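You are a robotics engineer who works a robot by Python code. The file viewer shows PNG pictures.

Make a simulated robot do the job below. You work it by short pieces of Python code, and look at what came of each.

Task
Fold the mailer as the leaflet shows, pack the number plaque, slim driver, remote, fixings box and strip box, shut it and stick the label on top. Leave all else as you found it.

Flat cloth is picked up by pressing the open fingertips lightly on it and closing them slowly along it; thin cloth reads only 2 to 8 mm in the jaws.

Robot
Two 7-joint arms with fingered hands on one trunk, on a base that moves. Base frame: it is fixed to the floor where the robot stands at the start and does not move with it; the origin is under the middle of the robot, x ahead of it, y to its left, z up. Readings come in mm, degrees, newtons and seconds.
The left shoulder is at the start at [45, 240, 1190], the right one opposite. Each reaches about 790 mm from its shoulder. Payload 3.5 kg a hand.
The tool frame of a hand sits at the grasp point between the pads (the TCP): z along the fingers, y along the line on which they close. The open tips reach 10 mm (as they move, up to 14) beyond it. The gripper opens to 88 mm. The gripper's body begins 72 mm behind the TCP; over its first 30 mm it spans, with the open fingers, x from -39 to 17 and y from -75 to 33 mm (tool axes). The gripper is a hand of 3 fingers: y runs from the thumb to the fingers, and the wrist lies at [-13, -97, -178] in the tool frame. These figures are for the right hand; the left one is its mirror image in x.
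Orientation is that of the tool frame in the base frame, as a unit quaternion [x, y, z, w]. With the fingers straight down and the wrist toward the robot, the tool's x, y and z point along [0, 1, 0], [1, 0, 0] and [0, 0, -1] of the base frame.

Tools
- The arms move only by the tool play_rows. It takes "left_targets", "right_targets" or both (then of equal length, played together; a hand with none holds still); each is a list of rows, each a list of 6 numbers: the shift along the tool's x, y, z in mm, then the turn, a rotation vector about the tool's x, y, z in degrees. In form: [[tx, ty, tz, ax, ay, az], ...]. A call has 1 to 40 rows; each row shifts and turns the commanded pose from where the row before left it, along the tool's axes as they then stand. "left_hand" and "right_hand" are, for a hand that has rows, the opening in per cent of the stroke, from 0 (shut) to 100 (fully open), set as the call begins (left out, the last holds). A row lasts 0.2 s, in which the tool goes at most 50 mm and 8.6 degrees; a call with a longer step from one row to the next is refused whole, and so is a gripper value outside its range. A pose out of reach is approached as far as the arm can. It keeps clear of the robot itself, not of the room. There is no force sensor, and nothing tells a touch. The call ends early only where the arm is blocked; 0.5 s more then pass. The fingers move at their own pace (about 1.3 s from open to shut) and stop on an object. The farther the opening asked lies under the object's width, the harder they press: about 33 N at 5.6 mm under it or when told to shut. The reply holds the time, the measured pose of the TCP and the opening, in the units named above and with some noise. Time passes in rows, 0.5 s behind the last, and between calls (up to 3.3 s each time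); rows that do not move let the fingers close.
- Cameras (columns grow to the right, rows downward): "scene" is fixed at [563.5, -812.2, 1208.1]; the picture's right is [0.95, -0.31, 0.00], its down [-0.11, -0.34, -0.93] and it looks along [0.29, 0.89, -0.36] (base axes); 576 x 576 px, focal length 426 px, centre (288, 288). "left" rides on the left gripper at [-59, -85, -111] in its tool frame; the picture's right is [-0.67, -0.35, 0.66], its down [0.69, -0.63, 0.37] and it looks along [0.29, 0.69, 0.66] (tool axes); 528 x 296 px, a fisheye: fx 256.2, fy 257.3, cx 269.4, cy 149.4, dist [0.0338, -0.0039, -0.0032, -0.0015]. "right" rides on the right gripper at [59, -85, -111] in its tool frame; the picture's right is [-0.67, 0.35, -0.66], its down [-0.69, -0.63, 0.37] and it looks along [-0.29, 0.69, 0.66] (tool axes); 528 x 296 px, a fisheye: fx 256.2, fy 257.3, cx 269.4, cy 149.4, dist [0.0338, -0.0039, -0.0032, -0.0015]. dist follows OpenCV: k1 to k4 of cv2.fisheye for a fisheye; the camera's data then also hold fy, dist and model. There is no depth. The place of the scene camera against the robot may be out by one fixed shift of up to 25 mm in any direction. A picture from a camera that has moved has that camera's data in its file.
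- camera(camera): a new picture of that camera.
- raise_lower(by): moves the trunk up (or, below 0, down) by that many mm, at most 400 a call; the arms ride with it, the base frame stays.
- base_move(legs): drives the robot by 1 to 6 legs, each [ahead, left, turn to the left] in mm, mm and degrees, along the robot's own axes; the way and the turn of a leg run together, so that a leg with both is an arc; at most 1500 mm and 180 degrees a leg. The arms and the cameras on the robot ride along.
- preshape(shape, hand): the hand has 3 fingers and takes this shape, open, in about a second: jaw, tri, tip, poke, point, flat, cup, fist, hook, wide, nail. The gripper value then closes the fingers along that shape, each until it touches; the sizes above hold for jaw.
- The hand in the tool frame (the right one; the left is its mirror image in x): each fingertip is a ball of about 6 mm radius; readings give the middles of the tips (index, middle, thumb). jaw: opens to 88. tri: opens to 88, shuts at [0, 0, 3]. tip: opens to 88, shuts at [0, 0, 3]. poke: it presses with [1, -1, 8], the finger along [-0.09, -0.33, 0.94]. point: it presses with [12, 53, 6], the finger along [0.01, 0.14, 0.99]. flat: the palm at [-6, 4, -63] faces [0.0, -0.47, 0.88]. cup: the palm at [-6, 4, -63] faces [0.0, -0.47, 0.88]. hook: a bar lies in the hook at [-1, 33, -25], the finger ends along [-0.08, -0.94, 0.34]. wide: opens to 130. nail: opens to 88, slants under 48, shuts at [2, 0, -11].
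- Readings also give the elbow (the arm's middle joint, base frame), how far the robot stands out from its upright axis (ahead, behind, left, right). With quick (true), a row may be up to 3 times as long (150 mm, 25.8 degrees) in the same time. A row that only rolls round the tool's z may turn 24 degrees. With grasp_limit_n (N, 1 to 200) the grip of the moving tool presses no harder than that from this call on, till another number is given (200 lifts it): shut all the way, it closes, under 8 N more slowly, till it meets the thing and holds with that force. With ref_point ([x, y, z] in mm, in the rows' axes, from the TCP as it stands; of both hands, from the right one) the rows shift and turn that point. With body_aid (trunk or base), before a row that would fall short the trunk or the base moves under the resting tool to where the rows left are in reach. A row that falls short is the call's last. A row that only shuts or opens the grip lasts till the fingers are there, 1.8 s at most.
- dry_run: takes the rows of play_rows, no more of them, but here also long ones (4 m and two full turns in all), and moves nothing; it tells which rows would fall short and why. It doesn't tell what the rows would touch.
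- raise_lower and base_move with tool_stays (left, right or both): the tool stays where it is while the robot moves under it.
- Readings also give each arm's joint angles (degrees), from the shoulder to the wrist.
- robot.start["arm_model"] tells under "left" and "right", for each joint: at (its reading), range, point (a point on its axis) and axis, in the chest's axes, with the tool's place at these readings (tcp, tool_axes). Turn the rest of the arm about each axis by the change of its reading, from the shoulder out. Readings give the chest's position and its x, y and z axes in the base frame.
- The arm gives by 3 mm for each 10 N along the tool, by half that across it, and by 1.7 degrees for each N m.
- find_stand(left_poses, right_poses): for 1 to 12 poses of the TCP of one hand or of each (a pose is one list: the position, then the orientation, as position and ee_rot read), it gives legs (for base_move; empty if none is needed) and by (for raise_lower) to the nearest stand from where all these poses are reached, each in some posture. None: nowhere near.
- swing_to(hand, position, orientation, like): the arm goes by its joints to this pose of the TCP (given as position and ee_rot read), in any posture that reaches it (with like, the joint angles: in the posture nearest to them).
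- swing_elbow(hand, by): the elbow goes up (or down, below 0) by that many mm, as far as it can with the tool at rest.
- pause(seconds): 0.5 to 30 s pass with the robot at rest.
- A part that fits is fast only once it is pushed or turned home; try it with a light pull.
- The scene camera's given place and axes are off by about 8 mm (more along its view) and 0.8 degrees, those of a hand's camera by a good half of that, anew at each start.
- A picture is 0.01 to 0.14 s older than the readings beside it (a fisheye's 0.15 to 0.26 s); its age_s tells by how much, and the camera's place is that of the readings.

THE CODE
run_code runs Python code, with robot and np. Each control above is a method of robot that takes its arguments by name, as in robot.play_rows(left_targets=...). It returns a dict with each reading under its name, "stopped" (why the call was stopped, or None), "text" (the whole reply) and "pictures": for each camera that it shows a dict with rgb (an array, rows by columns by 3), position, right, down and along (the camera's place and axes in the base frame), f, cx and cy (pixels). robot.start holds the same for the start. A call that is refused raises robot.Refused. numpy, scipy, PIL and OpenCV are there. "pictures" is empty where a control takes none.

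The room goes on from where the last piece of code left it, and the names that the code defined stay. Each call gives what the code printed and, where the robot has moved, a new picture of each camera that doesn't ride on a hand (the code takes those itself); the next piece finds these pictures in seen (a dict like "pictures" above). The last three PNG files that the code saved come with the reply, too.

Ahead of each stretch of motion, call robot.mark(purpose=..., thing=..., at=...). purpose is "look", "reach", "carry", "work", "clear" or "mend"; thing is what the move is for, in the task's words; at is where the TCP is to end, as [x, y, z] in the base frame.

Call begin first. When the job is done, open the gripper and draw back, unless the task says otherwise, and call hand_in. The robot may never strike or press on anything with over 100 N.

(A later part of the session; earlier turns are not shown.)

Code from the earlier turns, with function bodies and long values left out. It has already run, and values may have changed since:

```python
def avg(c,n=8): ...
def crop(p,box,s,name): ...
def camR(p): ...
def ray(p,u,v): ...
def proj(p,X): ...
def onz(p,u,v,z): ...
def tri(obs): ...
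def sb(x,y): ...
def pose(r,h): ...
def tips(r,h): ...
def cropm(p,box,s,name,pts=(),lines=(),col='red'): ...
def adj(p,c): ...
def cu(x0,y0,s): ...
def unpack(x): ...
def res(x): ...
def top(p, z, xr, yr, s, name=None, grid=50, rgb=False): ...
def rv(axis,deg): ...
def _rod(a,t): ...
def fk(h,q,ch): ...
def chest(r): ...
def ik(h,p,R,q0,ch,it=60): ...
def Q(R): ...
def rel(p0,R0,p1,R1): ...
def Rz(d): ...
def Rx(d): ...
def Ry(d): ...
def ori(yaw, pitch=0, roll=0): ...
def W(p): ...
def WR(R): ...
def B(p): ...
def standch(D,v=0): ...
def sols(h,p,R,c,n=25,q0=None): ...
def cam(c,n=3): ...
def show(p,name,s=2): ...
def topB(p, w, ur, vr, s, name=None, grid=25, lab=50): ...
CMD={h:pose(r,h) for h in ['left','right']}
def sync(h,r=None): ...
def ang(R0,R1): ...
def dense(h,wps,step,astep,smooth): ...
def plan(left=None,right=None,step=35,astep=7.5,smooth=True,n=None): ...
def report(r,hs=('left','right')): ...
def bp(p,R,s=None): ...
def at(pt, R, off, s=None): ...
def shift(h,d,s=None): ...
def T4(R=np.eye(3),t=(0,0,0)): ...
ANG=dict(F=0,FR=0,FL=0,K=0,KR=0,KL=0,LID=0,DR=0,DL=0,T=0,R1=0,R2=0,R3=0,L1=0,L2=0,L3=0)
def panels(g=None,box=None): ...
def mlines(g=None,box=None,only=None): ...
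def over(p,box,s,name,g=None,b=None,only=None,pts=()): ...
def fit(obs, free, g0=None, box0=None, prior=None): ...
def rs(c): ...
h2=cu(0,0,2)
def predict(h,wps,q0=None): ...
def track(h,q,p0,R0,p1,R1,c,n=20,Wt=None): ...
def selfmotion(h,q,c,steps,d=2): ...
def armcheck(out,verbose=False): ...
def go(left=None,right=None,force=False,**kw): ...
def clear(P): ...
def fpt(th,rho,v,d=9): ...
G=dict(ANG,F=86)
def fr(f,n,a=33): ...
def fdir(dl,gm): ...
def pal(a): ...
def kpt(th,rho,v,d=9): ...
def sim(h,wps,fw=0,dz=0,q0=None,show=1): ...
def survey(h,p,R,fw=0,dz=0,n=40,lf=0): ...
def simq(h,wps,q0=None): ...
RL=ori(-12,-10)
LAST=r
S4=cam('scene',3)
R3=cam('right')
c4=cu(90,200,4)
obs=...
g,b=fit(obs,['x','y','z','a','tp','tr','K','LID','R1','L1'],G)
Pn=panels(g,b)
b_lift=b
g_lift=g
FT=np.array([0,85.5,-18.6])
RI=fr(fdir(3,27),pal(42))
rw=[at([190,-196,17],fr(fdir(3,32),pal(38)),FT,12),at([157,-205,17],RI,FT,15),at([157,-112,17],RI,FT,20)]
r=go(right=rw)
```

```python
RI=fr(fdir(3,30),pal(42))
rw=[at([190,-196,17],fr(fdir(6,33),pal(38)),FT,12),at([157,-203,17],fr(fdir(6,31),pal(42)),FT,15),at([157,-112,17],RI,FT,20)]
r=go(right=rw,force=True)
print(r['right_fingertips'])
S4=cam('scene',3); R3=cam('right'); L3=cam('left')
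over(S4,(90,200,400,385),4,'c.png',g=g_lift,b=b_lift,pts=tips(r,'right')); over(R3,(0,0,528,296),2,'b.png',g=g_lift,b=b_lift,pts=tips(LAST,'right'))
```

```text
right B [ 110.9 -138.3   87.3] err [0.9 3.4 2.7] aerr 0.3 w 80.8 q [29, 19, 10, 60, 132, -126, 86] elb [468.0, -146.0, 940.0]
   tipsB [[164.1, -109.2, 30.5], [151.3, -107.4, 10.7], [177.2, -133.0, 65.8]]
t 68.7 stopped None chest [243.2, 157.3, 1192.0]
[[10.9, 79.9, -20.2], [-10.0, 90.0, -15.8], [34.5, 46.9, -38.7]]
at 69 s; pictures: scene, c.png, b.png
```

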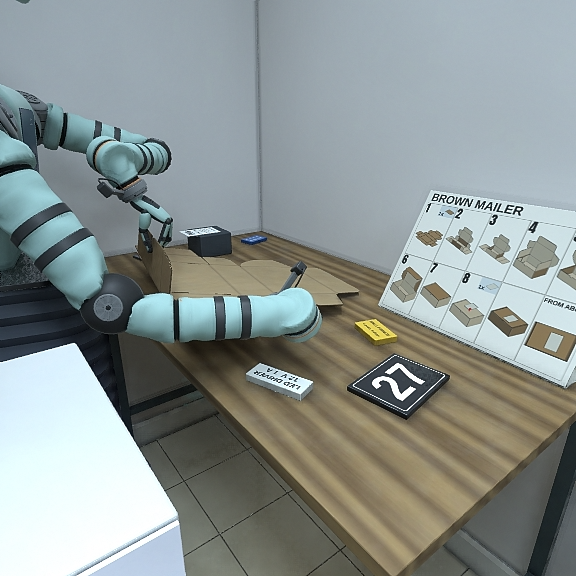

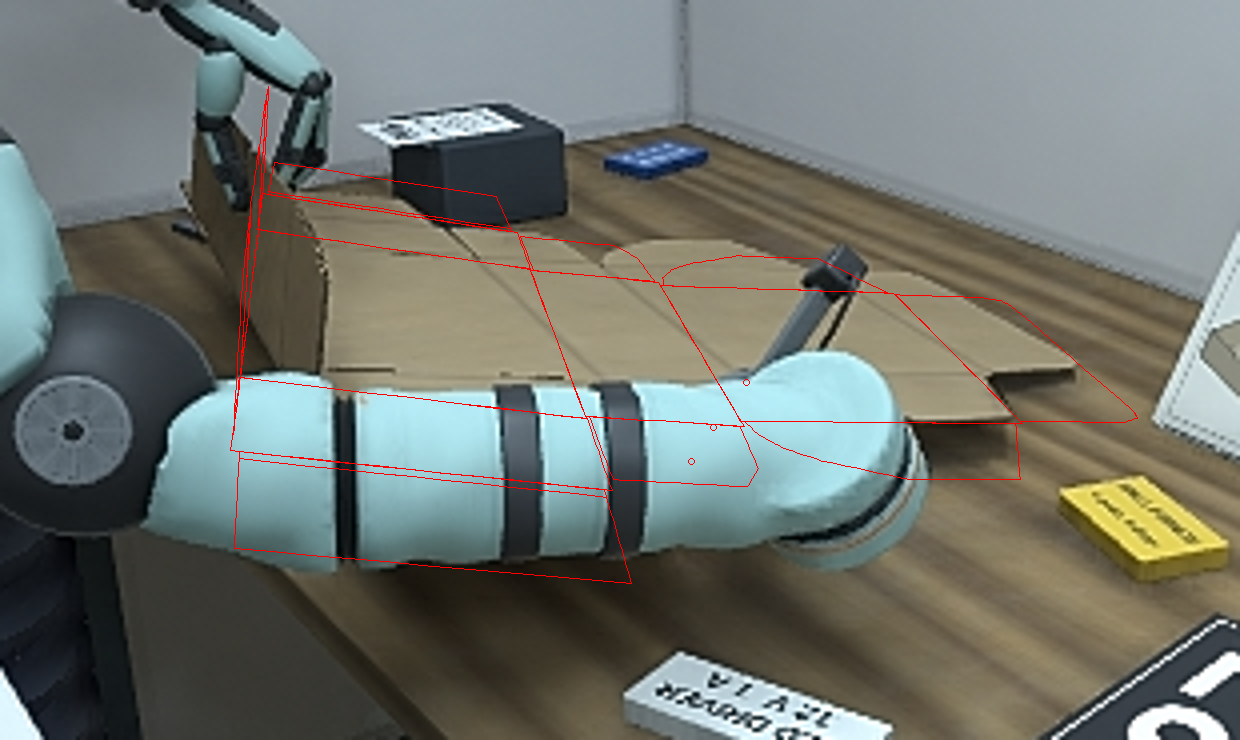

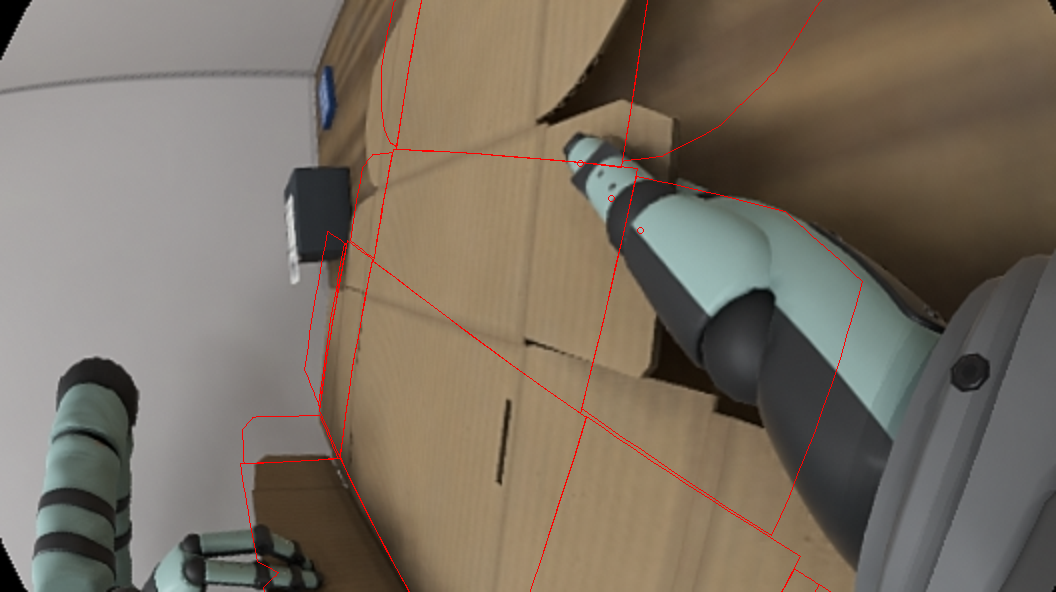

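```python
obs=[(R3,'LID',(0,-122),*h2(538,122)),(R3,'base',(88,-131),*h2(526,342)),(R3,'KR',2,*h2(672,120)),(R3,'KR',1,*h2(650,377)),(R3,'KR',3,*h2(624,100)),(R3,'LID',(0,122),*h2(377,187)),(R3,'base',(-63.5,-127),*h2(499,484)),(R3,'base',(63.5,-127),*h2(508,400)),(R3,'R1',2,*h2(716,395)),
(S4,'DR',5,*c4(1011,416)),(S4,'DR',6,*c4(990,375)),(S4,'T',1,*c4(1073,368)),(S4,'LID',(0,122),*c4(603,266)),(S4,'F',0,*c4(276,360))]
g,b=fit([o for i,o in enumerate(obs) if i not in(6,7,13)],['x','y','z','a','tp','tr','K','LID','KR'],g_lift,dict(o=b_lift['o'],a=5))
Pn=panels(g,b)
for n in('base','K','KR','DR','R3','L3','T'): print(n,[x.round().tolist() for x in Pn[n][1]])
M=Pn['K'][0]; print('tips in K frame',[(np.linalg.inv(M)@np.r_[t,1])[:3].round().tolist() for t in tips(LAST,'right')])
over(R3,(0,0,528,296),2,'b.png',g=g,b=b,pts=tips(LAST,'right'));over(S4,(90,200,400,385),4,'c.png',g=g,b=b)
```

```text
res [-0.8, 2.2, 0.8, -1.6, 0.7, -0.9, -0.3, 1.1, 0.1, -0.6, -0.1, -0.4, -0.4, -0.1, 0.3, 0.8, -1.6, -0.6, 0.2, -0.2, 0.3, 0.2]
{'K': np.float64(38.8), 'LID': np.float64(2.2), 'KR': np.float64(9.3)} [637.9 191.6 900.6] 6.26 {'tp': np.float64(48.4), 'tr': np.float64(-1.4)}
base [[597.0, 53.0, 968.0], [713.0, 65.0, 837.0], [679.0, 330.0, 833.0], [563.0, 318.0, 964.0]]
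K [[712.0, 69.0, 837.0], [798.0, 80.0, 823.0], [765.0, 338.0, 819.0], [679.0, 327.0, 833.0]]
KR [[714.0, 69.0, 837.0], [727.0, -11.0, 851.0], [793.0, -2.0, 840.0], [801.0, 24.0, 834.0], [795.0, 79.0, 823.0]]
DR [[799.0, 88.0, 822.0], [804.0, 70.0, 822.0], [816.0, 52.0, 821.0], [835.0, 37.0, 819.0], [879.0, 18.0, 814.0], [939.0, 26.0, 806.0], [957.0, 108.0, 801.0]]
R3 [[610.0, -42.0, 966.0], [621.0, -128.0, 964.0], [729.0, -116.0, 842.0], [721.0, -30.0, 840.0]]
L3 [[665.0, 425.0, 834.0], [652.0, 510.0, 835.0], [544.0, 499.0, 957.0], [554.0, 413.0, 960.0]]
T [[961.0, 112.0, 801.0], [1026.0, 120.0, 792.0], [1037.0, 129.0, 791.0], [1038.0, 140.0, 790.0], [1013.0, 339.0, 787.0], [1009.0, 349.0, 787.0], [996.0, 355.0, 789.0], [931.0, 346.0, 797.0]]
tips in K frame [[57.0, -155.0, -16.0], [48.0, -150.0, -37.0], [60.0, -181.0, 20.0]]
at 69 s; pictures: b.png, c.png
```

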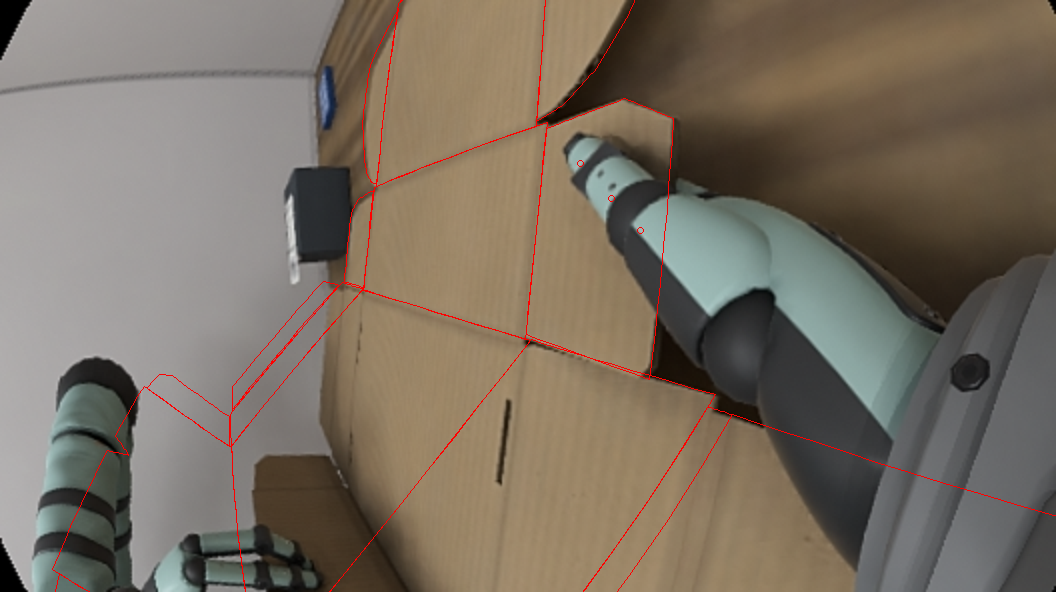

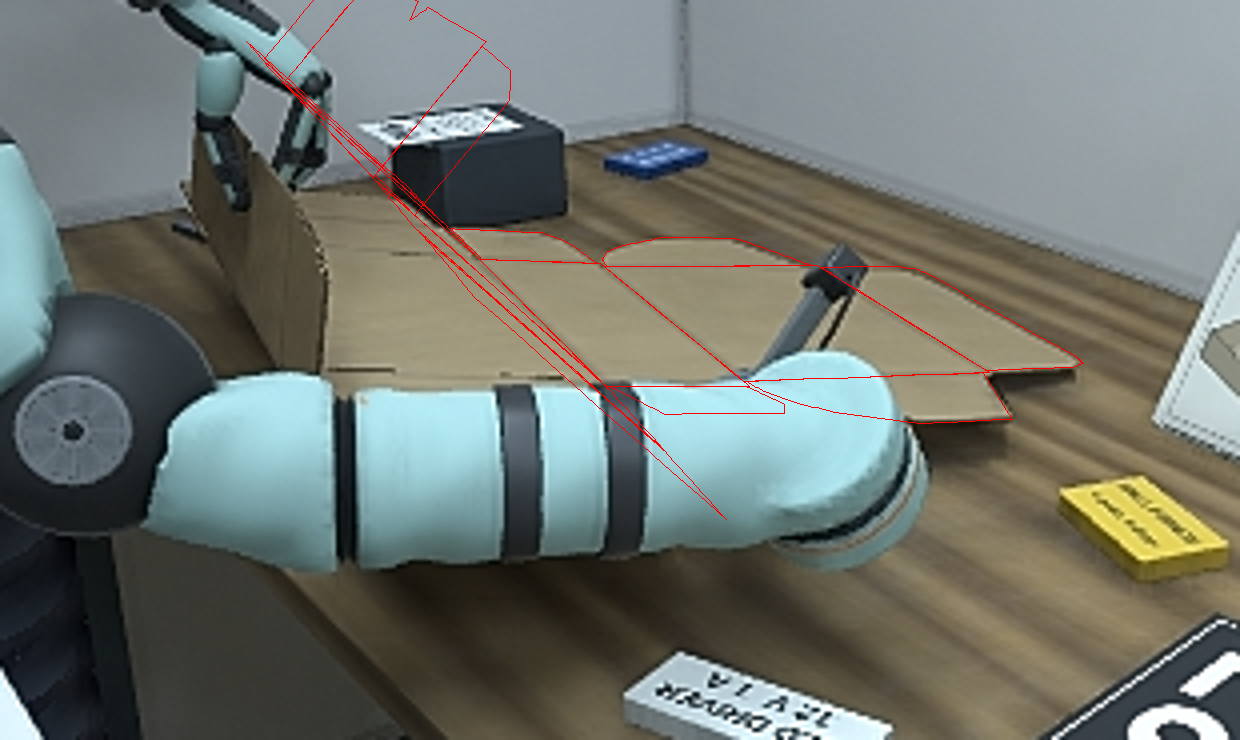

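```python
obs2=[o for i,o in enumerate(obs) if i not in(6,7,13)]+[(R3,'base',(28,-127),*h2(499,484)),(R3,'base',(63.5,-127),*h2(508,400)),(R3,'F',0,*h2(332,456)),(S4,'FR',1,*c4(320,372)),(S4,'FR',2,*c4(327,272))]
g,b=fit(obs2[:-3]+obs2[-2:],['x','y','z','a','tp','tr','K','LID','KR','F'],dict(g_lift,F=80),dict(o=b_lift['o'],a=7))
Pn=panels(g,b)
for n in('base','K','F'): print(n,[x.round().tolist() for x in Pn[n][1]])
M=Pn['K'][0]; print('tips in K frame',[(np.linalg.inv(M)@np.r_[t,1])[:3].round().tolist() for t in tips(LAST,'right')])
M=Pn['F'][0]; print('left tips in F frame',[(np.linalg.inv(M)@np.r_[t,1])[:3].round().tolist() for t in tips(LAST,'left')])
over(S4,(90,200,400,385),4,'c.png',g=g,b=b)
```

```text
res [-0.9, 2.4, 0.5, -0.8, 0.8, -1.2, -0.2, 2.3, 0.1, -0.7, 0.3, 0.3, 0.4, -0.8, 0.3, 0.6, -1.7, -0.6, 0.1, -0.1, -0.0, 0.4, -2.6, -1.7, 0.9, -0.8, -1.3, 6.2, 0.3, -4.6]
{'K': np.float64(6.8), 'LID': np.float64(2.1), 'KR': np.float64(9.3), 'F': np.float64(84.0)} [611.7 186.1 860.4] 7.15 {'tp': np.float64(16.5), 'tr': np.float64(-1.2)}
base [[546.0, 43.0, 888.0], [712.0, 64.0, 838.0], [678.0, 329.0, 833.0], [511.0, 308.0, 882.0]]
K [[712.0, 68.0, 838.0], [797.0, 79.0, 823.0], [764.0, 336.0, 818.0], [678.0, 325.0, 833.0]]
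F [[512.0, 305.0, 882.0], [527.0, 308.0, 969.0], [543.0, 191.0, 971.0], [542.0, 179.0, 960.0], [546.0, 168.0, 972.0], [561.0, 51.0, 974.0], [545.0, 47.0, 888.0]]
tips in K frame [[58.0, -154.0, -17.0], [49.0, -149.0, -38.0], [60.0, -180.0, 19.0]]
left tips in F frame [[43.0, 18.0, 2.0], [47.0, 5.0, 3.0], [46.0, 13.0, -7.0]]
at 69 s; pictures: c.png
```

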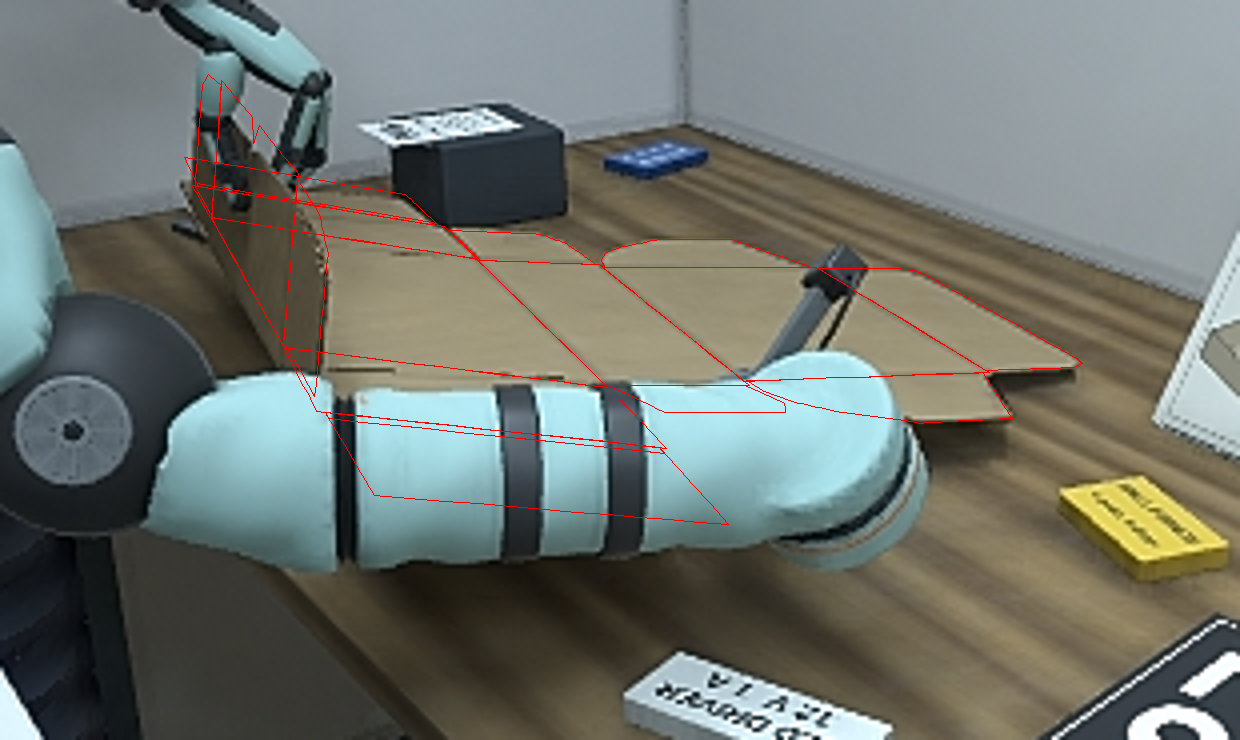

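```python
Rl2=Rz(0)@ori(0,-4)
r=go(left=[(np.array([527,162,890.]),Rz(-2)@ori(0,-7)),(np.array([520,161,843.]),Rl2,14)],step=20)
S4=cam('scene',3); R3=cam('right'); L3=cam('left')
b3=dict(o=np.array([612,186.,793]),a=7,tilt=Ry(-7)); g3=dict(G,F=84,K=-3,KR=25)
over(S4,(90,200,400,385),4,'c.png',g=g3,b=b3); over(R3,(0,0,528,296),2,'b.png',g=g3,b=b3,pts=tips(LAST,'right'))
```

```text
left B [-90.9 -10.3  60.8] err [-0.4  3.6 -0.2] aerr 0.3 w 0.3 q [65, 19, -91, 125, 70, -130, 158] elb [531.0, 446.0, 1042.0]
   tipsB [[-88.3, -15.9, 56.5], [-90.1, -2.4, 60.2], [-98.3, -12.9, 59.6]]
t 70.3 stopped None chest [242.7, 158.1, 1190.0]
at 70 s; pictures: scene, c.png, b.png
```

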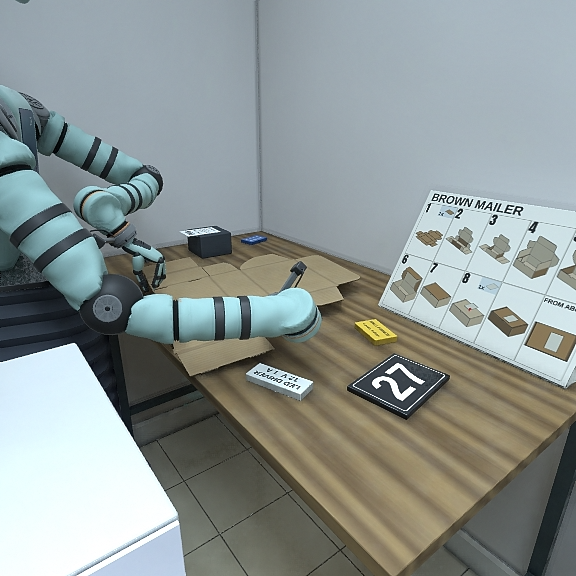

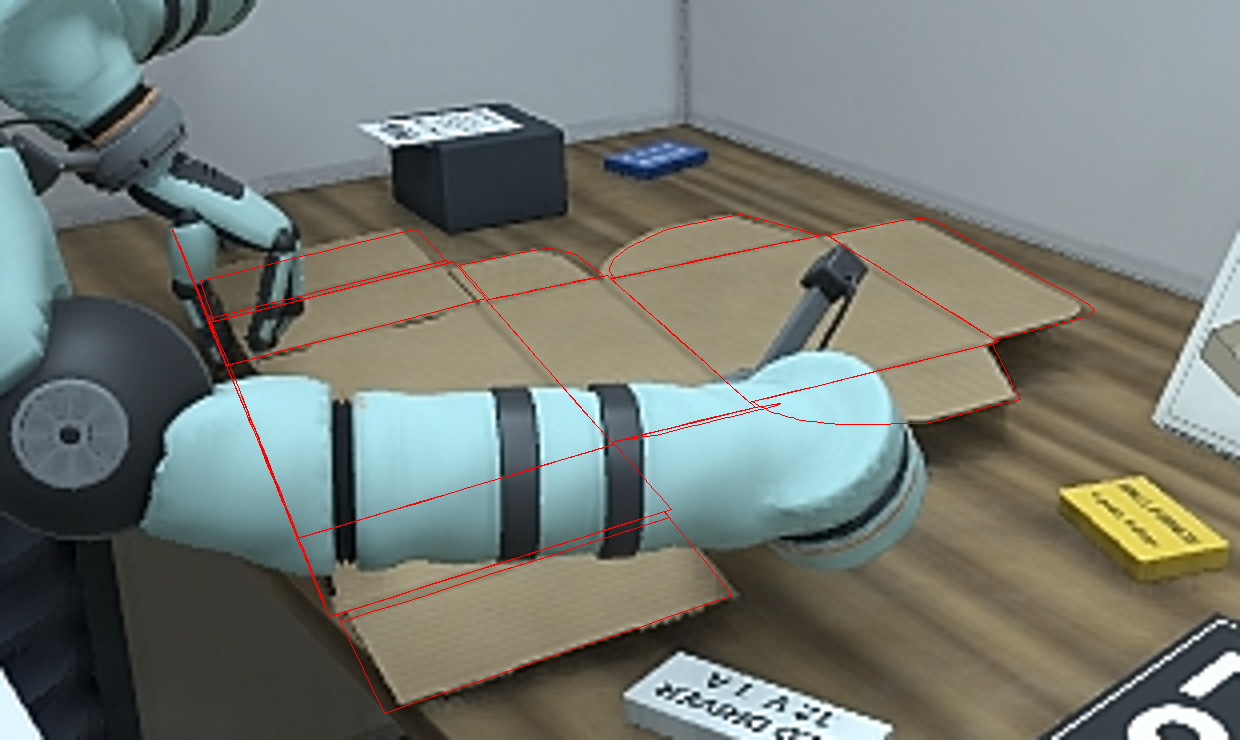

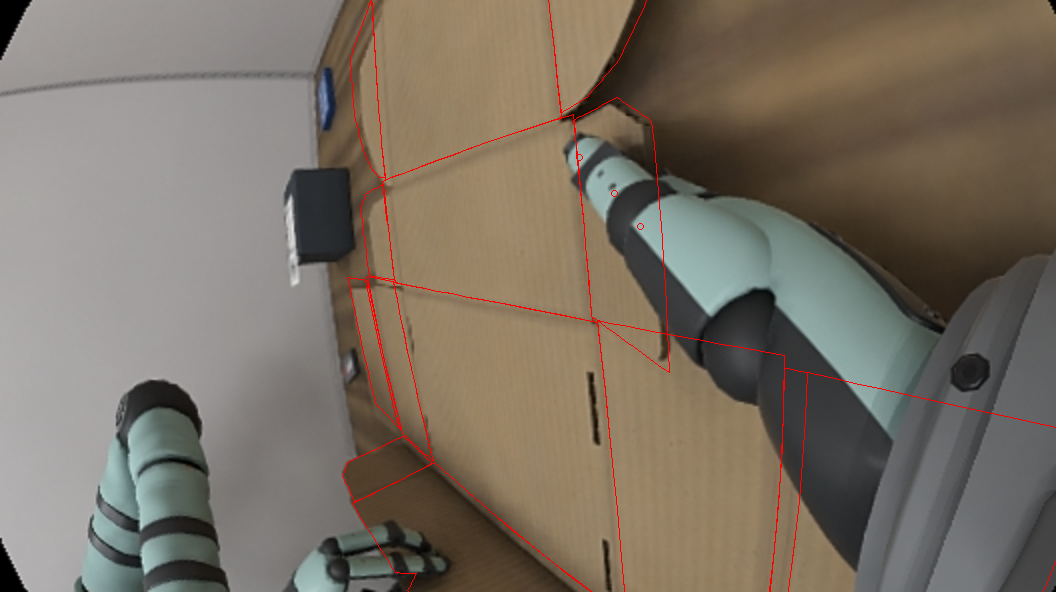

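```python
BOX=dict(o=np.array([613,187.,782.]),a=7.5)
robot.mark(purpose='reach',thing='mailer base',at=W([-5,-15,5]).tolist())
r=robot.play_rows(left_targets=[[0]*6],left_hand=50); LAST=r
lw=[shift('left',[0,0,52],25),bp([-40,-10,118],ori(-35,-4)),bp([-5,-15,70],ori(-62)),bp([-5,-15,28],ori(-62),20),bp([-5,-15,2],ori(-62),8)]
go(left=lw,dry=True)
r=go(left=lw[:2]); r=go(left=lw[2:],lh=100)
report(r,['right'])
S4=cam('scene',3); R3=cam('right'); L3=cam('left')
g3=dict(G,F=80,K=17,KR=32)
over(S4,(90,200,400,385),4,'c.png',g=g3); over(R3,(0,0,528,296),2,'b.png',g=g3,pts=tips(LAST,'right')); over(L3,(0,0,528,296),2,'a.png',g=g3)
```

```text
left: cab 735/459 wall 163/445 elbow zmin 1029 wrist zmin 962 end elb [ 493.  528. 1029.] q [ 55.  34. -80. 106.  47. -56.  50.] e 0.0
DRY 15 every row is in reach
left fingertips at the last pose, as now bent (base frame): [[622.0, 147.0, 780.0], [633.0, 156.0, 780.0], [593.0, 197.0, 781.0]]
left B [-38.9  -7.9 116.3] err [ 1.1  2.1 -1.7] aerr 0.4 w 43.3 q [66, 33, -77, 128, 65, -102, 105] elb [528.0, 511.0, 1078.0]
   tipsB [[-19.4, -28.6, 110.6], [-11.8, -15.4, 112.0], [-62.5, 8.6, 116.3]]
t 73.8 stopped None chest [242.4, 158.2, 1190.2]
left B [ -4.3 -13.8   7.6] err [0.7 1.2 5.6] aerr 1.6 w 78.5 q [55, 35, -81, 108, 46, -55, 51] elb [494.0, 535.0, 1033.0]
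   tipsB [[14.5, -59.1, 7.2], [28.0, -52.4, 7.0], [-27.7, 30.9, 5.1]]
t 76.1 stopped None chest [240.8, 158.0, 1190.9]
right B [  78.3 -174.6   86.1] err [1.1 2.4 1.5] aerr 0.5 w 80.6 q [29, 19, 10, 60, 132, -125, 86] elb [470.0, -150.0, 943.0]
   tipsB [[138.7, -158.5, 24.8], [123.6, -152.5, 9.3], [144.3, -182.2, 64.5]]
t 76.1 stopped None chest [240.8, 158.0, 1190.9]
at 77 s; pictures: scene, c.png, b.png, a.png
```

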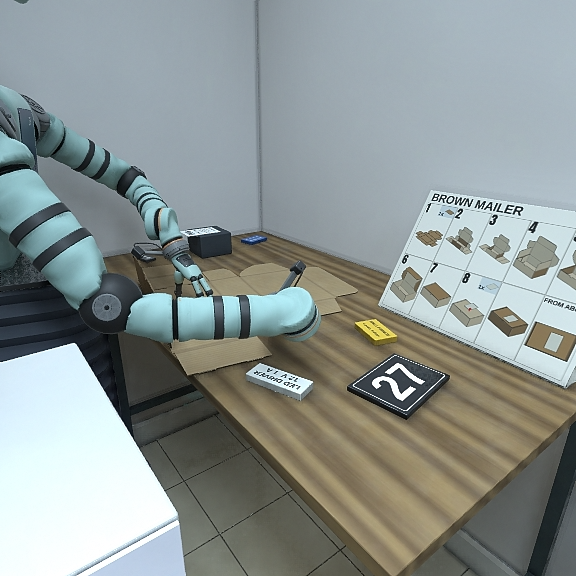

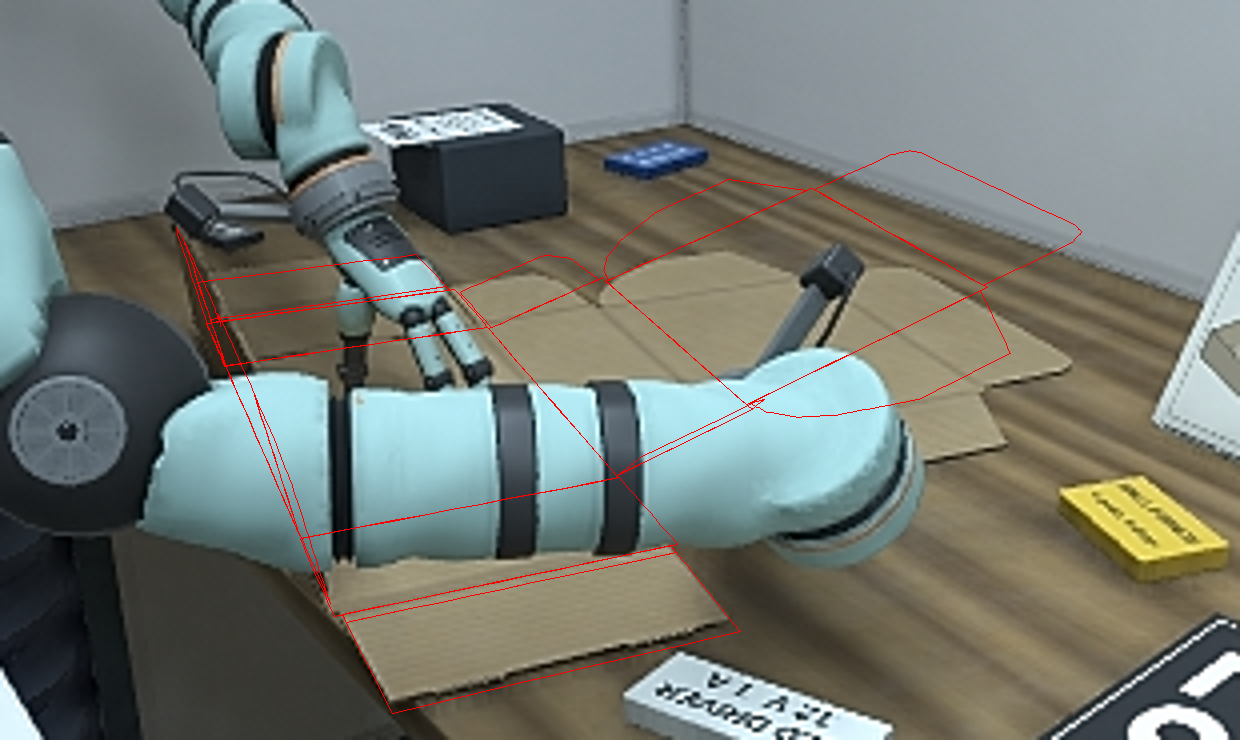

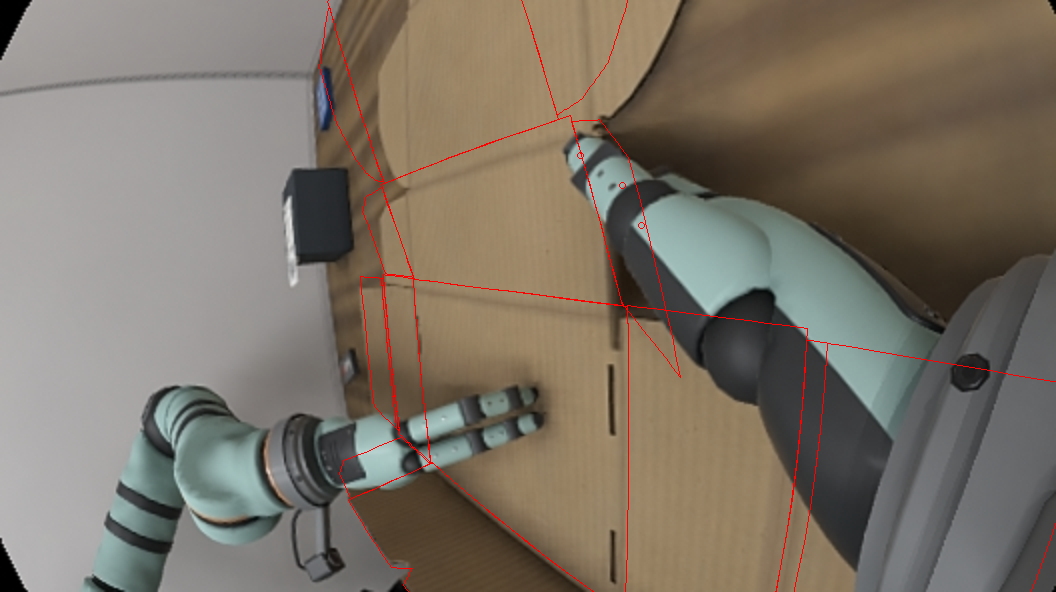

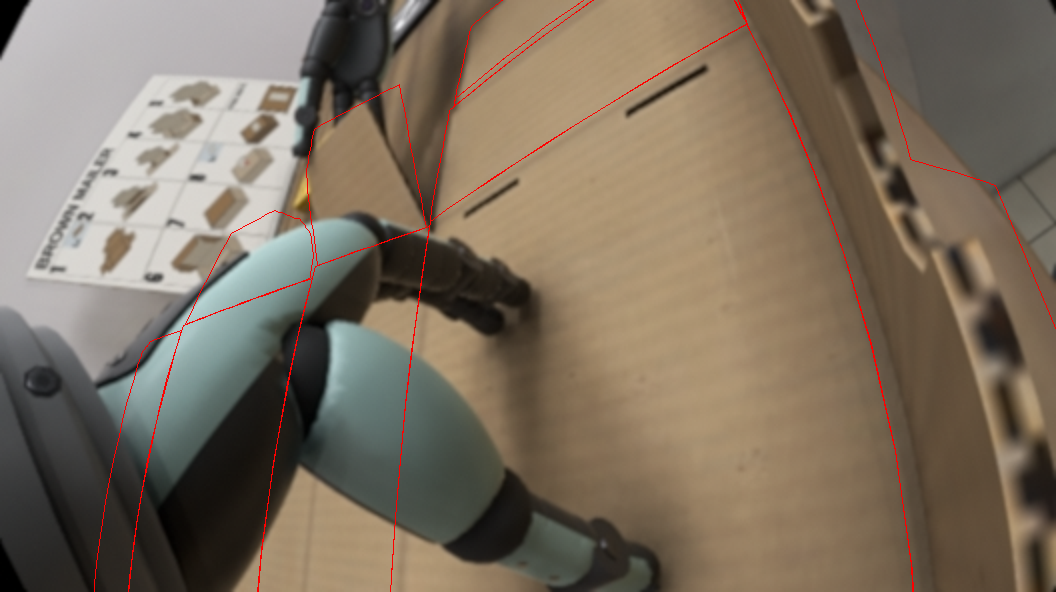

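```python
obs=[(S4,'DR',5,*c4(1007,443)),(S4,'DR',6,*c4(977,393)),(S4,'T',1,*c4(1066,368)),(S4,'LID',(0,122),*c4(600,305)),(S4,'R3',1,*c4(390,701)),(S4,'R3',2,*c4(730,624)),
(R3,'LID',(0,-122),*h2(603,121)),(R3,'base',(63.5,-127.5),*h2(610,365)),(R3,'base',(28,-127.5),*h2(612,435)),(R3,'base',(-28,-127.5),*h2(612,530)),(R3,'LID',(0,122),*h2(407,188)),
(L3,'base',(-63.5,-127.5),*h2(707,68)),(L3,'base',(-28,-127.5),*h2(626,113)),(L3,'base',(28,-127.5),*h2(519,182)),(L3,'base',(63.5,-127.5),*h2(465,215)),(L3,'KR',1,*h2(372,107))]
g,b=fit(obs,['x','y','a','K','LID','KR'],dict(G,F=80,KR=50))
Pn=panels(g,b); M=Pn['KR'][0]; print('tips in KR frame',[(np.linalg.inv(M)@np.r_[t,1])[:3].round().tolist() for t in tips(LAST,'right')])
over(L3,(100,0,260,130),7,'a.png',g=g,b=b,pts=tips(LAST,'right')); over(R3,(240,20,380,200),5,'b.png',g=g,b=b,pts=tips(LAST,'right'))
```

```text
res [-0.2, 1.1, 0.0, -0.6, 0.2, -0.3, -0.1, 3.0, -1.2, 2.0, 0.2, 0.5, -2.8, 4.1, 0.4, -1.3, 0.1, -1.8, 0.6, -1.2, 2.9, -0.1, -0.6, -0.5, -0.7, 0.7, -0.7, -0.5, -0.8, 0.7, 0.0, -3.0]
{'K': np.float64(-2.2), 'LID': np.float64(4.3), 'KR': np.float64(37.8)} [606.8 191.7 782. ] 8.17 {}
tips in KR frame [[45.0, 54.0, -1.0], [30.0, 39.0, -10.0], [88.0, 58.0, 16.0]]
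at 77 s; pictures: a.png, b.png
```

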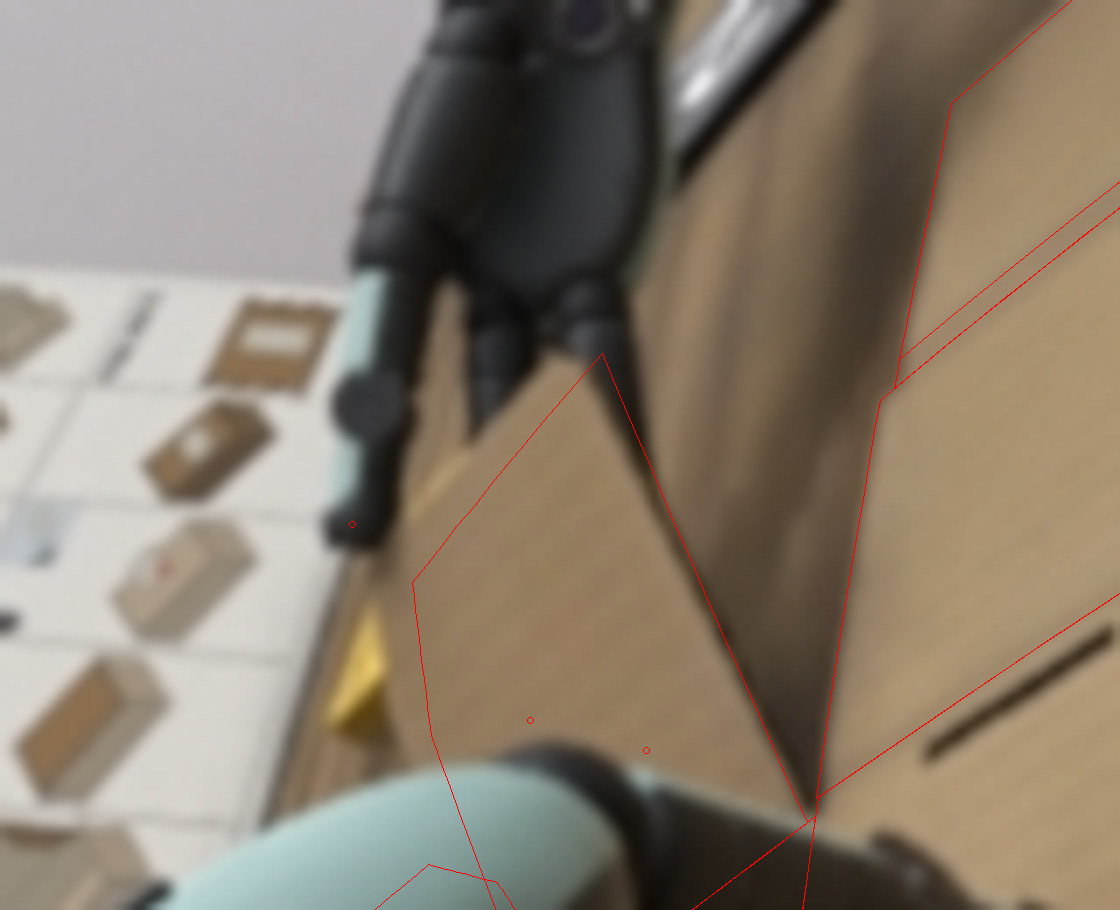

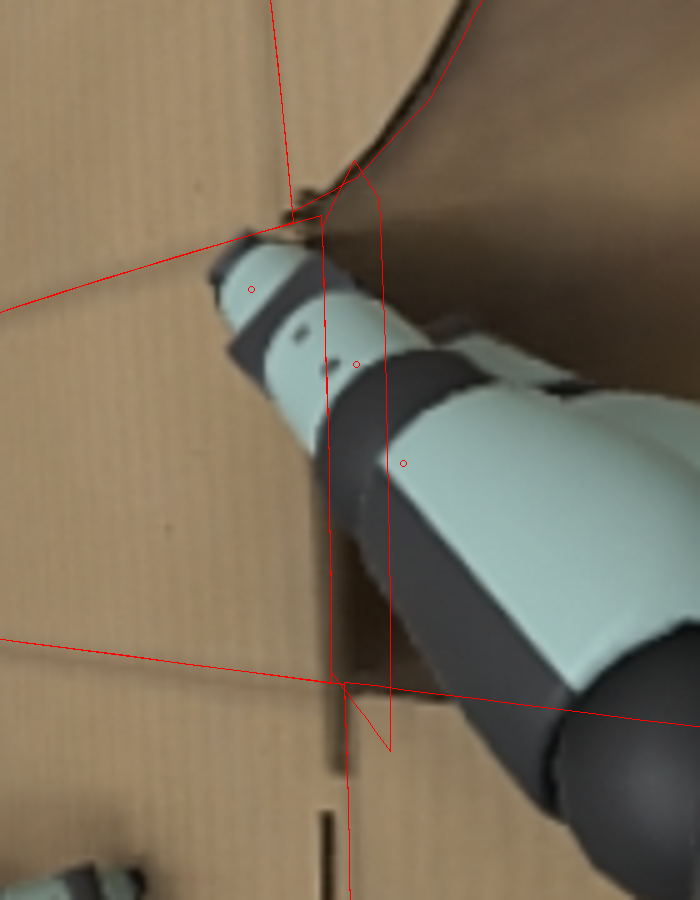

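```python
l7=cu(100,0,7)
obs3=obs[:-1]+[(L3,'KR',1,*l7(562,332)),(L3,'KR',2,*l7(408,518)),(L3,'KR',3,*l7(387,660)),(L3,'KR',0,*l7(812,815))]
g,b=fit(obs3,['x','y','a','KR'],dict(G,F=80,KR=50))
Pn=panels(g,b); M=Pn['KR'][0]; print('tips in KR frame',[(np.linalg.inv(M)@np.r_[t,1])[:3].round().tolist() for t in tips(LAST,'right')],LAST['right_fingertips'])
g2,b2=fit(obs3[-8:],['x','y','a','KR'],dict(G,F=80,KR=50))
over(L3,(100,0,260,130),7,'a.png',g=g2,b=b2,pts=tips(LAST,'right'))
Pn=panels(g2,b2); M=Pn['KR'][0]; print('tips in KR frame',[(np.linalg.inv(M)@np.r_[t,1])[:3].round().tolist() for t in tips(LAST,'right')])
```

```text
res [0.5, 2.8, 1.2, 1.3, 1.6, 2.7, 1.4, 2.2, -3.0, 2.4, -0.8, 1.4, -2.9, 3.3, 1.8, -0.6, 1.2, -1.0, 1.0, -0.6, 1.8, -2.2, -0.2, -0.9, -0.3, -0.2, -0.3, -2.0, -0.3, -1.1, 3.3, -0.2, -3.4, 5.5, 2.9, 7.2, -0.2, -1.0]
{'KR': np.float64(42.3)} [608.4 190.8 782. ] 7.33 {}
tips in KR frame [[41.0, 56.0, -3.0], [26.0, 41.0, -11.0], [85.0, 61.0, 10.0]] [[9.9, 83.6, -24.0], [-10.0, 90.0, -15.8], [34.5, 46.9, -38.7]]
res [0.5, 2.0, -0.3, 1.7, -0.5, -1.9, -0.3, -2.1, 2.5, -2.3, -3.7, 2.4, 3.0, 4.0, 0.1, -2.7]
{'KR': np.float64(44.5)} [612.9 192.3 782. ] 5.33 {}
tips in KR frame [[38.0, 57.0, -2.0], [23.0, 41.0, -9.0], [82.0, 63.0, 10.0]]
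at 77 s; pictures: a.png
```

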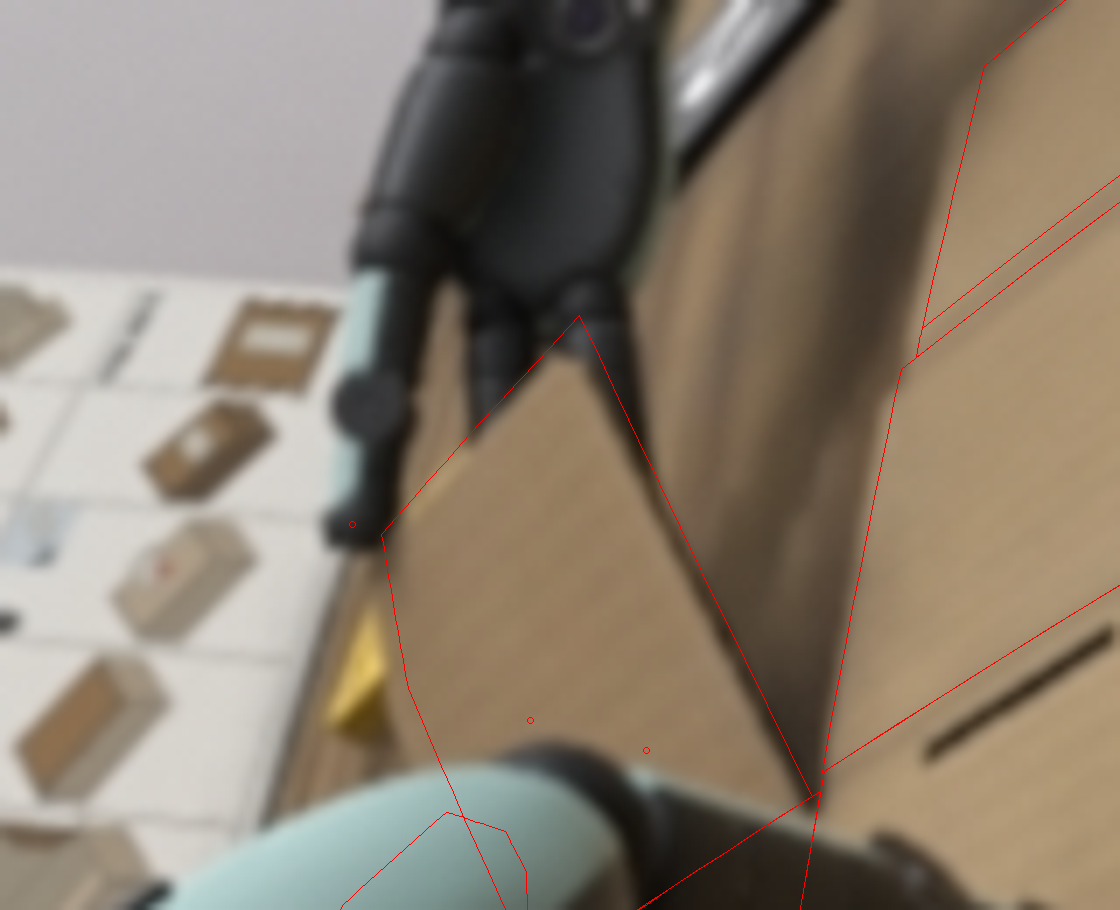

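```python
BOX=dict(o=np.array([607.5,191.3,782.]),a=7.8)
G=dict(ANG,F=78,KR=35)
def pgrip(n,g,L,rho,psi,dg=None,s=None,thumb_in=True,dep=3):
    # pinch on panel n at (L,rho); the hand's orientation may follow other angles dg
    M=panels(g)[n][0]; Mo=panels({**g,**(dg or {})})[n][0]
    sg=np.sign(rho) if rho else 1
    t_,r_,n_=Mo[:3,0],Mo[:3,1]*sg,Mo[:3,2]
    y=-n_ if thumb_in else n_; z=-np.cos(np.radians(psi))*t_-np.sin(np.radians(psi))*r_
    R=np.array([np.cross(y,z),y,z]).T; p=(M@np.r_[L,rho,-1.2,1])[:3]-dep*z
    return (p,R)+((s,) if s else ())
robot.mark(purpose='mend',thing='mailer back wall',at=pgrip('KR',G,110,58,15)[0].tolist())
rw=[at([135,-185,38],fr(fdir(12,36),pal(42)),FT,18),at([140,-235,70],fr(fdir(14,52),pal(25)),FT,25)]
go(right=rw,dry=True)
pre=pgrip('KR',G,105,62,15)
seq=rw+[pre,pgrip('KR',G,60,58,15)]+[pgrip('KR',dict(G,K=k,KR=a),60,58,ps,dict(KR=ah)) for k,a,ah,ps in((5,52,50,15),(40,52,50,20),(75,50,45,25),(50,20,25,25),(48,-20,5,25))]
sim('right',seq,show=3)
```

```text
right: cab 91/328 wall 799/916 elbow zmin 943 wrist zmin 891 end elb [ 487. -208.  982.] q [  33.   34.    1.   73.  132. -126.  112.] e 0.0
DRY 5 every row is in reach
right fingertips at the last pose, as now bent (base frame): [[786.0, -19.0, 862.0], [771.0, -23.0, 847.0], [800.0, -32.0, 903.0]]
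0 [  30.   19.   10.   58.  132. -126.   85.] 0.2 elb [ 471. -148.  943.] cab/wall [134. 799.] wrist [  94. -383.  109.]
3 [  31.   29.    4.   69.  134. -128.  102.] 0.0 elb [ 481. -192.  968.] cab/wall [ 98. 843.] wrist [ 106. -407.  201.]
6 [  36.   36.   -4.   73.  126. -126.  121.] 0.0 elb [ 503. -210.  998.] cab/wall [105. 868.] wrist [ 126. -391.  258.]
9 [  45.   34.  -15.   64.  113. -127.  131.] 0.0 elb [ 537. -185. 1019.] cab/wall [152. 855.] wrist [ 165. -343.  255.]
12 [  49.   27.  -23.   57.  101. -122.  137.] 0.0 elb [ 550. -141. 1013.] cab/wall [187. 818.] wrist [ 180. -270.  215.]
15 [  45.   31.  -31.   81.   92. -126.  157.] 0.0 elb [ 537. -163. 1006.] cab/wall [162. 834.] wrist [ 134. -207.  258.]
18 [  30.   36.  -29.  108.   69. -112.  155.] 0.0 elb [ 473. -209.  972.] cab/wall [ 80. 857.] wrist [  31. -205.  260.]
21 [ 13.  40. -31. 123.  36. -86. 145.] 0.0 elb [ 391. -246.  953.] cab/wall [ 47. 865.] wrist [ -65. -212.  218.]
24 [ 10.  47. -33. 123.  27. -63. 139.] 0.0 elb [ 374. -280.  975.] cab/wall [ 34. 892.] wrist [ -82. -242.  192.]
27 [ 31.  58. -44. 104.  73. -53. 115.] 0.1 elb [ 463. -293. 1044.] cab/wall [ 97. 933.] wrist [  21. -296.  209.]
30 [ 39.  46. -44.  69. 120. -59.  61.] 0.0 elb [ 503. -240. 1022.] cab/wall [104. 895.] wrist [ 103. -346.  151.]
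at 77 s; pictures: scene
```

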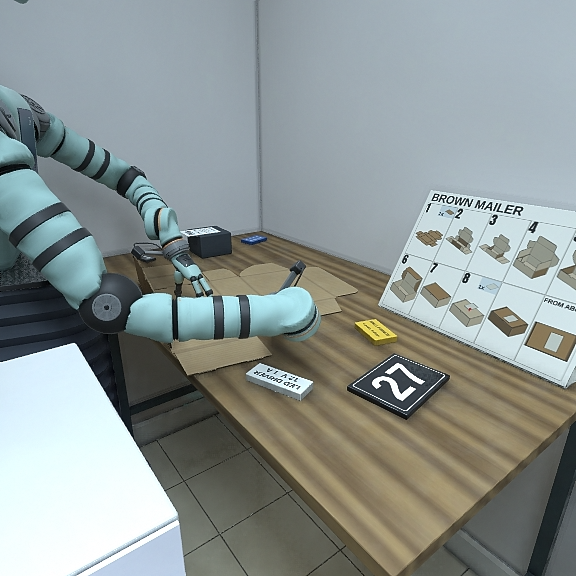

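```python
c=chest(LAST); sm=selfmotion('right',LAST['right_joint angles'],c,12,-3)
for q,E in sm[1::2]: print(q.round(),E.round(),clear(E)[0].round())
sm2=selfmotion('right',LAST['right_joint angles'],c,12,3)
seq=rw+[pre,pgrip('KR',G,60,58,15)]+[pgrip('KR',dict(G,K=k,KR=a),60,58,ps,dict(KR=ah,K=kh)) for k,a,ah,ps,kh in((5,52,45,15,3),(35,52,42,22,25),(66,50,35,32,50),(45,20,20,28,40),(43,-20,5,25,40))]
sim('right',seq,show=3,q0=sm[7][0])
```

```text
[  29.   17.   13.   60.  131. -129.   88.] [ 468. -140.  939.] [141.]
[  30.   15.   17.   60.  129. -133.   90.] [ 469. -131.  938.] [150.]
[  30.   13.   20.   60.  128. -136.   92.] [ 470. -123.  937.] [159.]
[  31.   11.   24.   60.  128. -140.   95.] [ 472. -114.  936.] [167.]
[  32.   10.   27.   60.  127. -144.   97.] [ 473. -106.  936.] [175.]
[  33.    8.   31.   60.  127. -148.   99.] [475. -99. 937.] [183.]
0 [  32.   12.   25.   58.  127. -140.   93.] 0.2 elb [ 476. -115.  939.] cab/wall [167. 769.] wrist [  94. -383.  109.]
3 [  32.   22.   15.   70.  132. -142.  111.] 0.0 elb [ 485. -160.  957.] cab/wall [127. 814.] wrist [ 106. -407.  202.]
6 [  37.   28.    7.   73.  124. -140.  128.] 0.0 elb [ 505. -178.  981.] cab/wall [124. 838.] wrist [ 127. -389.  259.]
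9 [  44.   26.   -2.   63.  107. -139.  136.] 0.0 elb [ 536. -154. 1001.] cab/wall [166. 825.] wrist [ 167. -340.  254.]
12 [  46.   19.   -9.   58.   91. -133.  140.] 0.0 elb [ 541. -114.  995.] cab/wall [198. 789.] wrist [ 178. -264.  217.]
15 [  35.   22.  -12.   90.   88. -137.  150.] 0.1 elb [ 497. -142.  960.] cab/wall [148. 801.] wrist [ 105. -229.  265.]
18 [  18.   22.  -10.  113.   69. -117.  126.] 0.0 elb [ 412. -168.  920.] cab/wall [114. 798.] wrist [   5. -240.  252.]
21 [  26.   24.   -3.   89.   85. -106.  101.] 0.1 elb [ 452. -171.  940.] cab/wall [109. 814.] wrist [  78. -311.  214.]
23 [  34.   20.    2.   62.   93. -101.   76.] 0.2 elb [ 490. -145.  955.] cab/wall [143. 802.] wrist [ 123. -346.  151.]
at 77 s; pictures: none, as the robot has not moved
```

```python
r=go(right=rw,force=True)
r=robot.swing_elbow(hand='right',by=-30); LAST=r; report(r,['right'])
r=robot.preshape(shape='jaw',hand='right'); LAST=r
L3=cam('left'); R3=cam('right')
over(L3,(100,0,260,130),7,'a.png',g=G,pts=tips(LAST,'right')); over(R3,(0,0,528,296),2,'b.png',g=G,pts=tips(LAST,'right'))
```

```text
right B [  99.3 -224.3  150. ] err [-1.2  1.6  2.4] aerr 0.3 w 0.0 q [32, 34, 1, 75, 133, -126, 113] elb [485.0, -214.0, 982.0]
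   tipsB [[147.0, -232.7, 80.9], [131.4, -233.2, 64.3], [160.1, -245.2, 122.6]]
t 80.7 stopped None chest [241.1, 159.2, 1190.6]
right B [  99.6 -224.2  150.2] err [-0.9  1.7  2.6] aerr 0.3 w 0.0 q [33, 24, 14, 76, 132, -144, 124] elb [490.0, -174.0, 961.0]
   tipsB [[147.3, -232.6, 81.1], [131.7, -233.0, 64.5], [160.4, -245.0, 122.8]]
t 81.7 stopped None chest [241.3, 159.3, 1191.0]
at 83 s; pictures: scene, a.png, b.png
```

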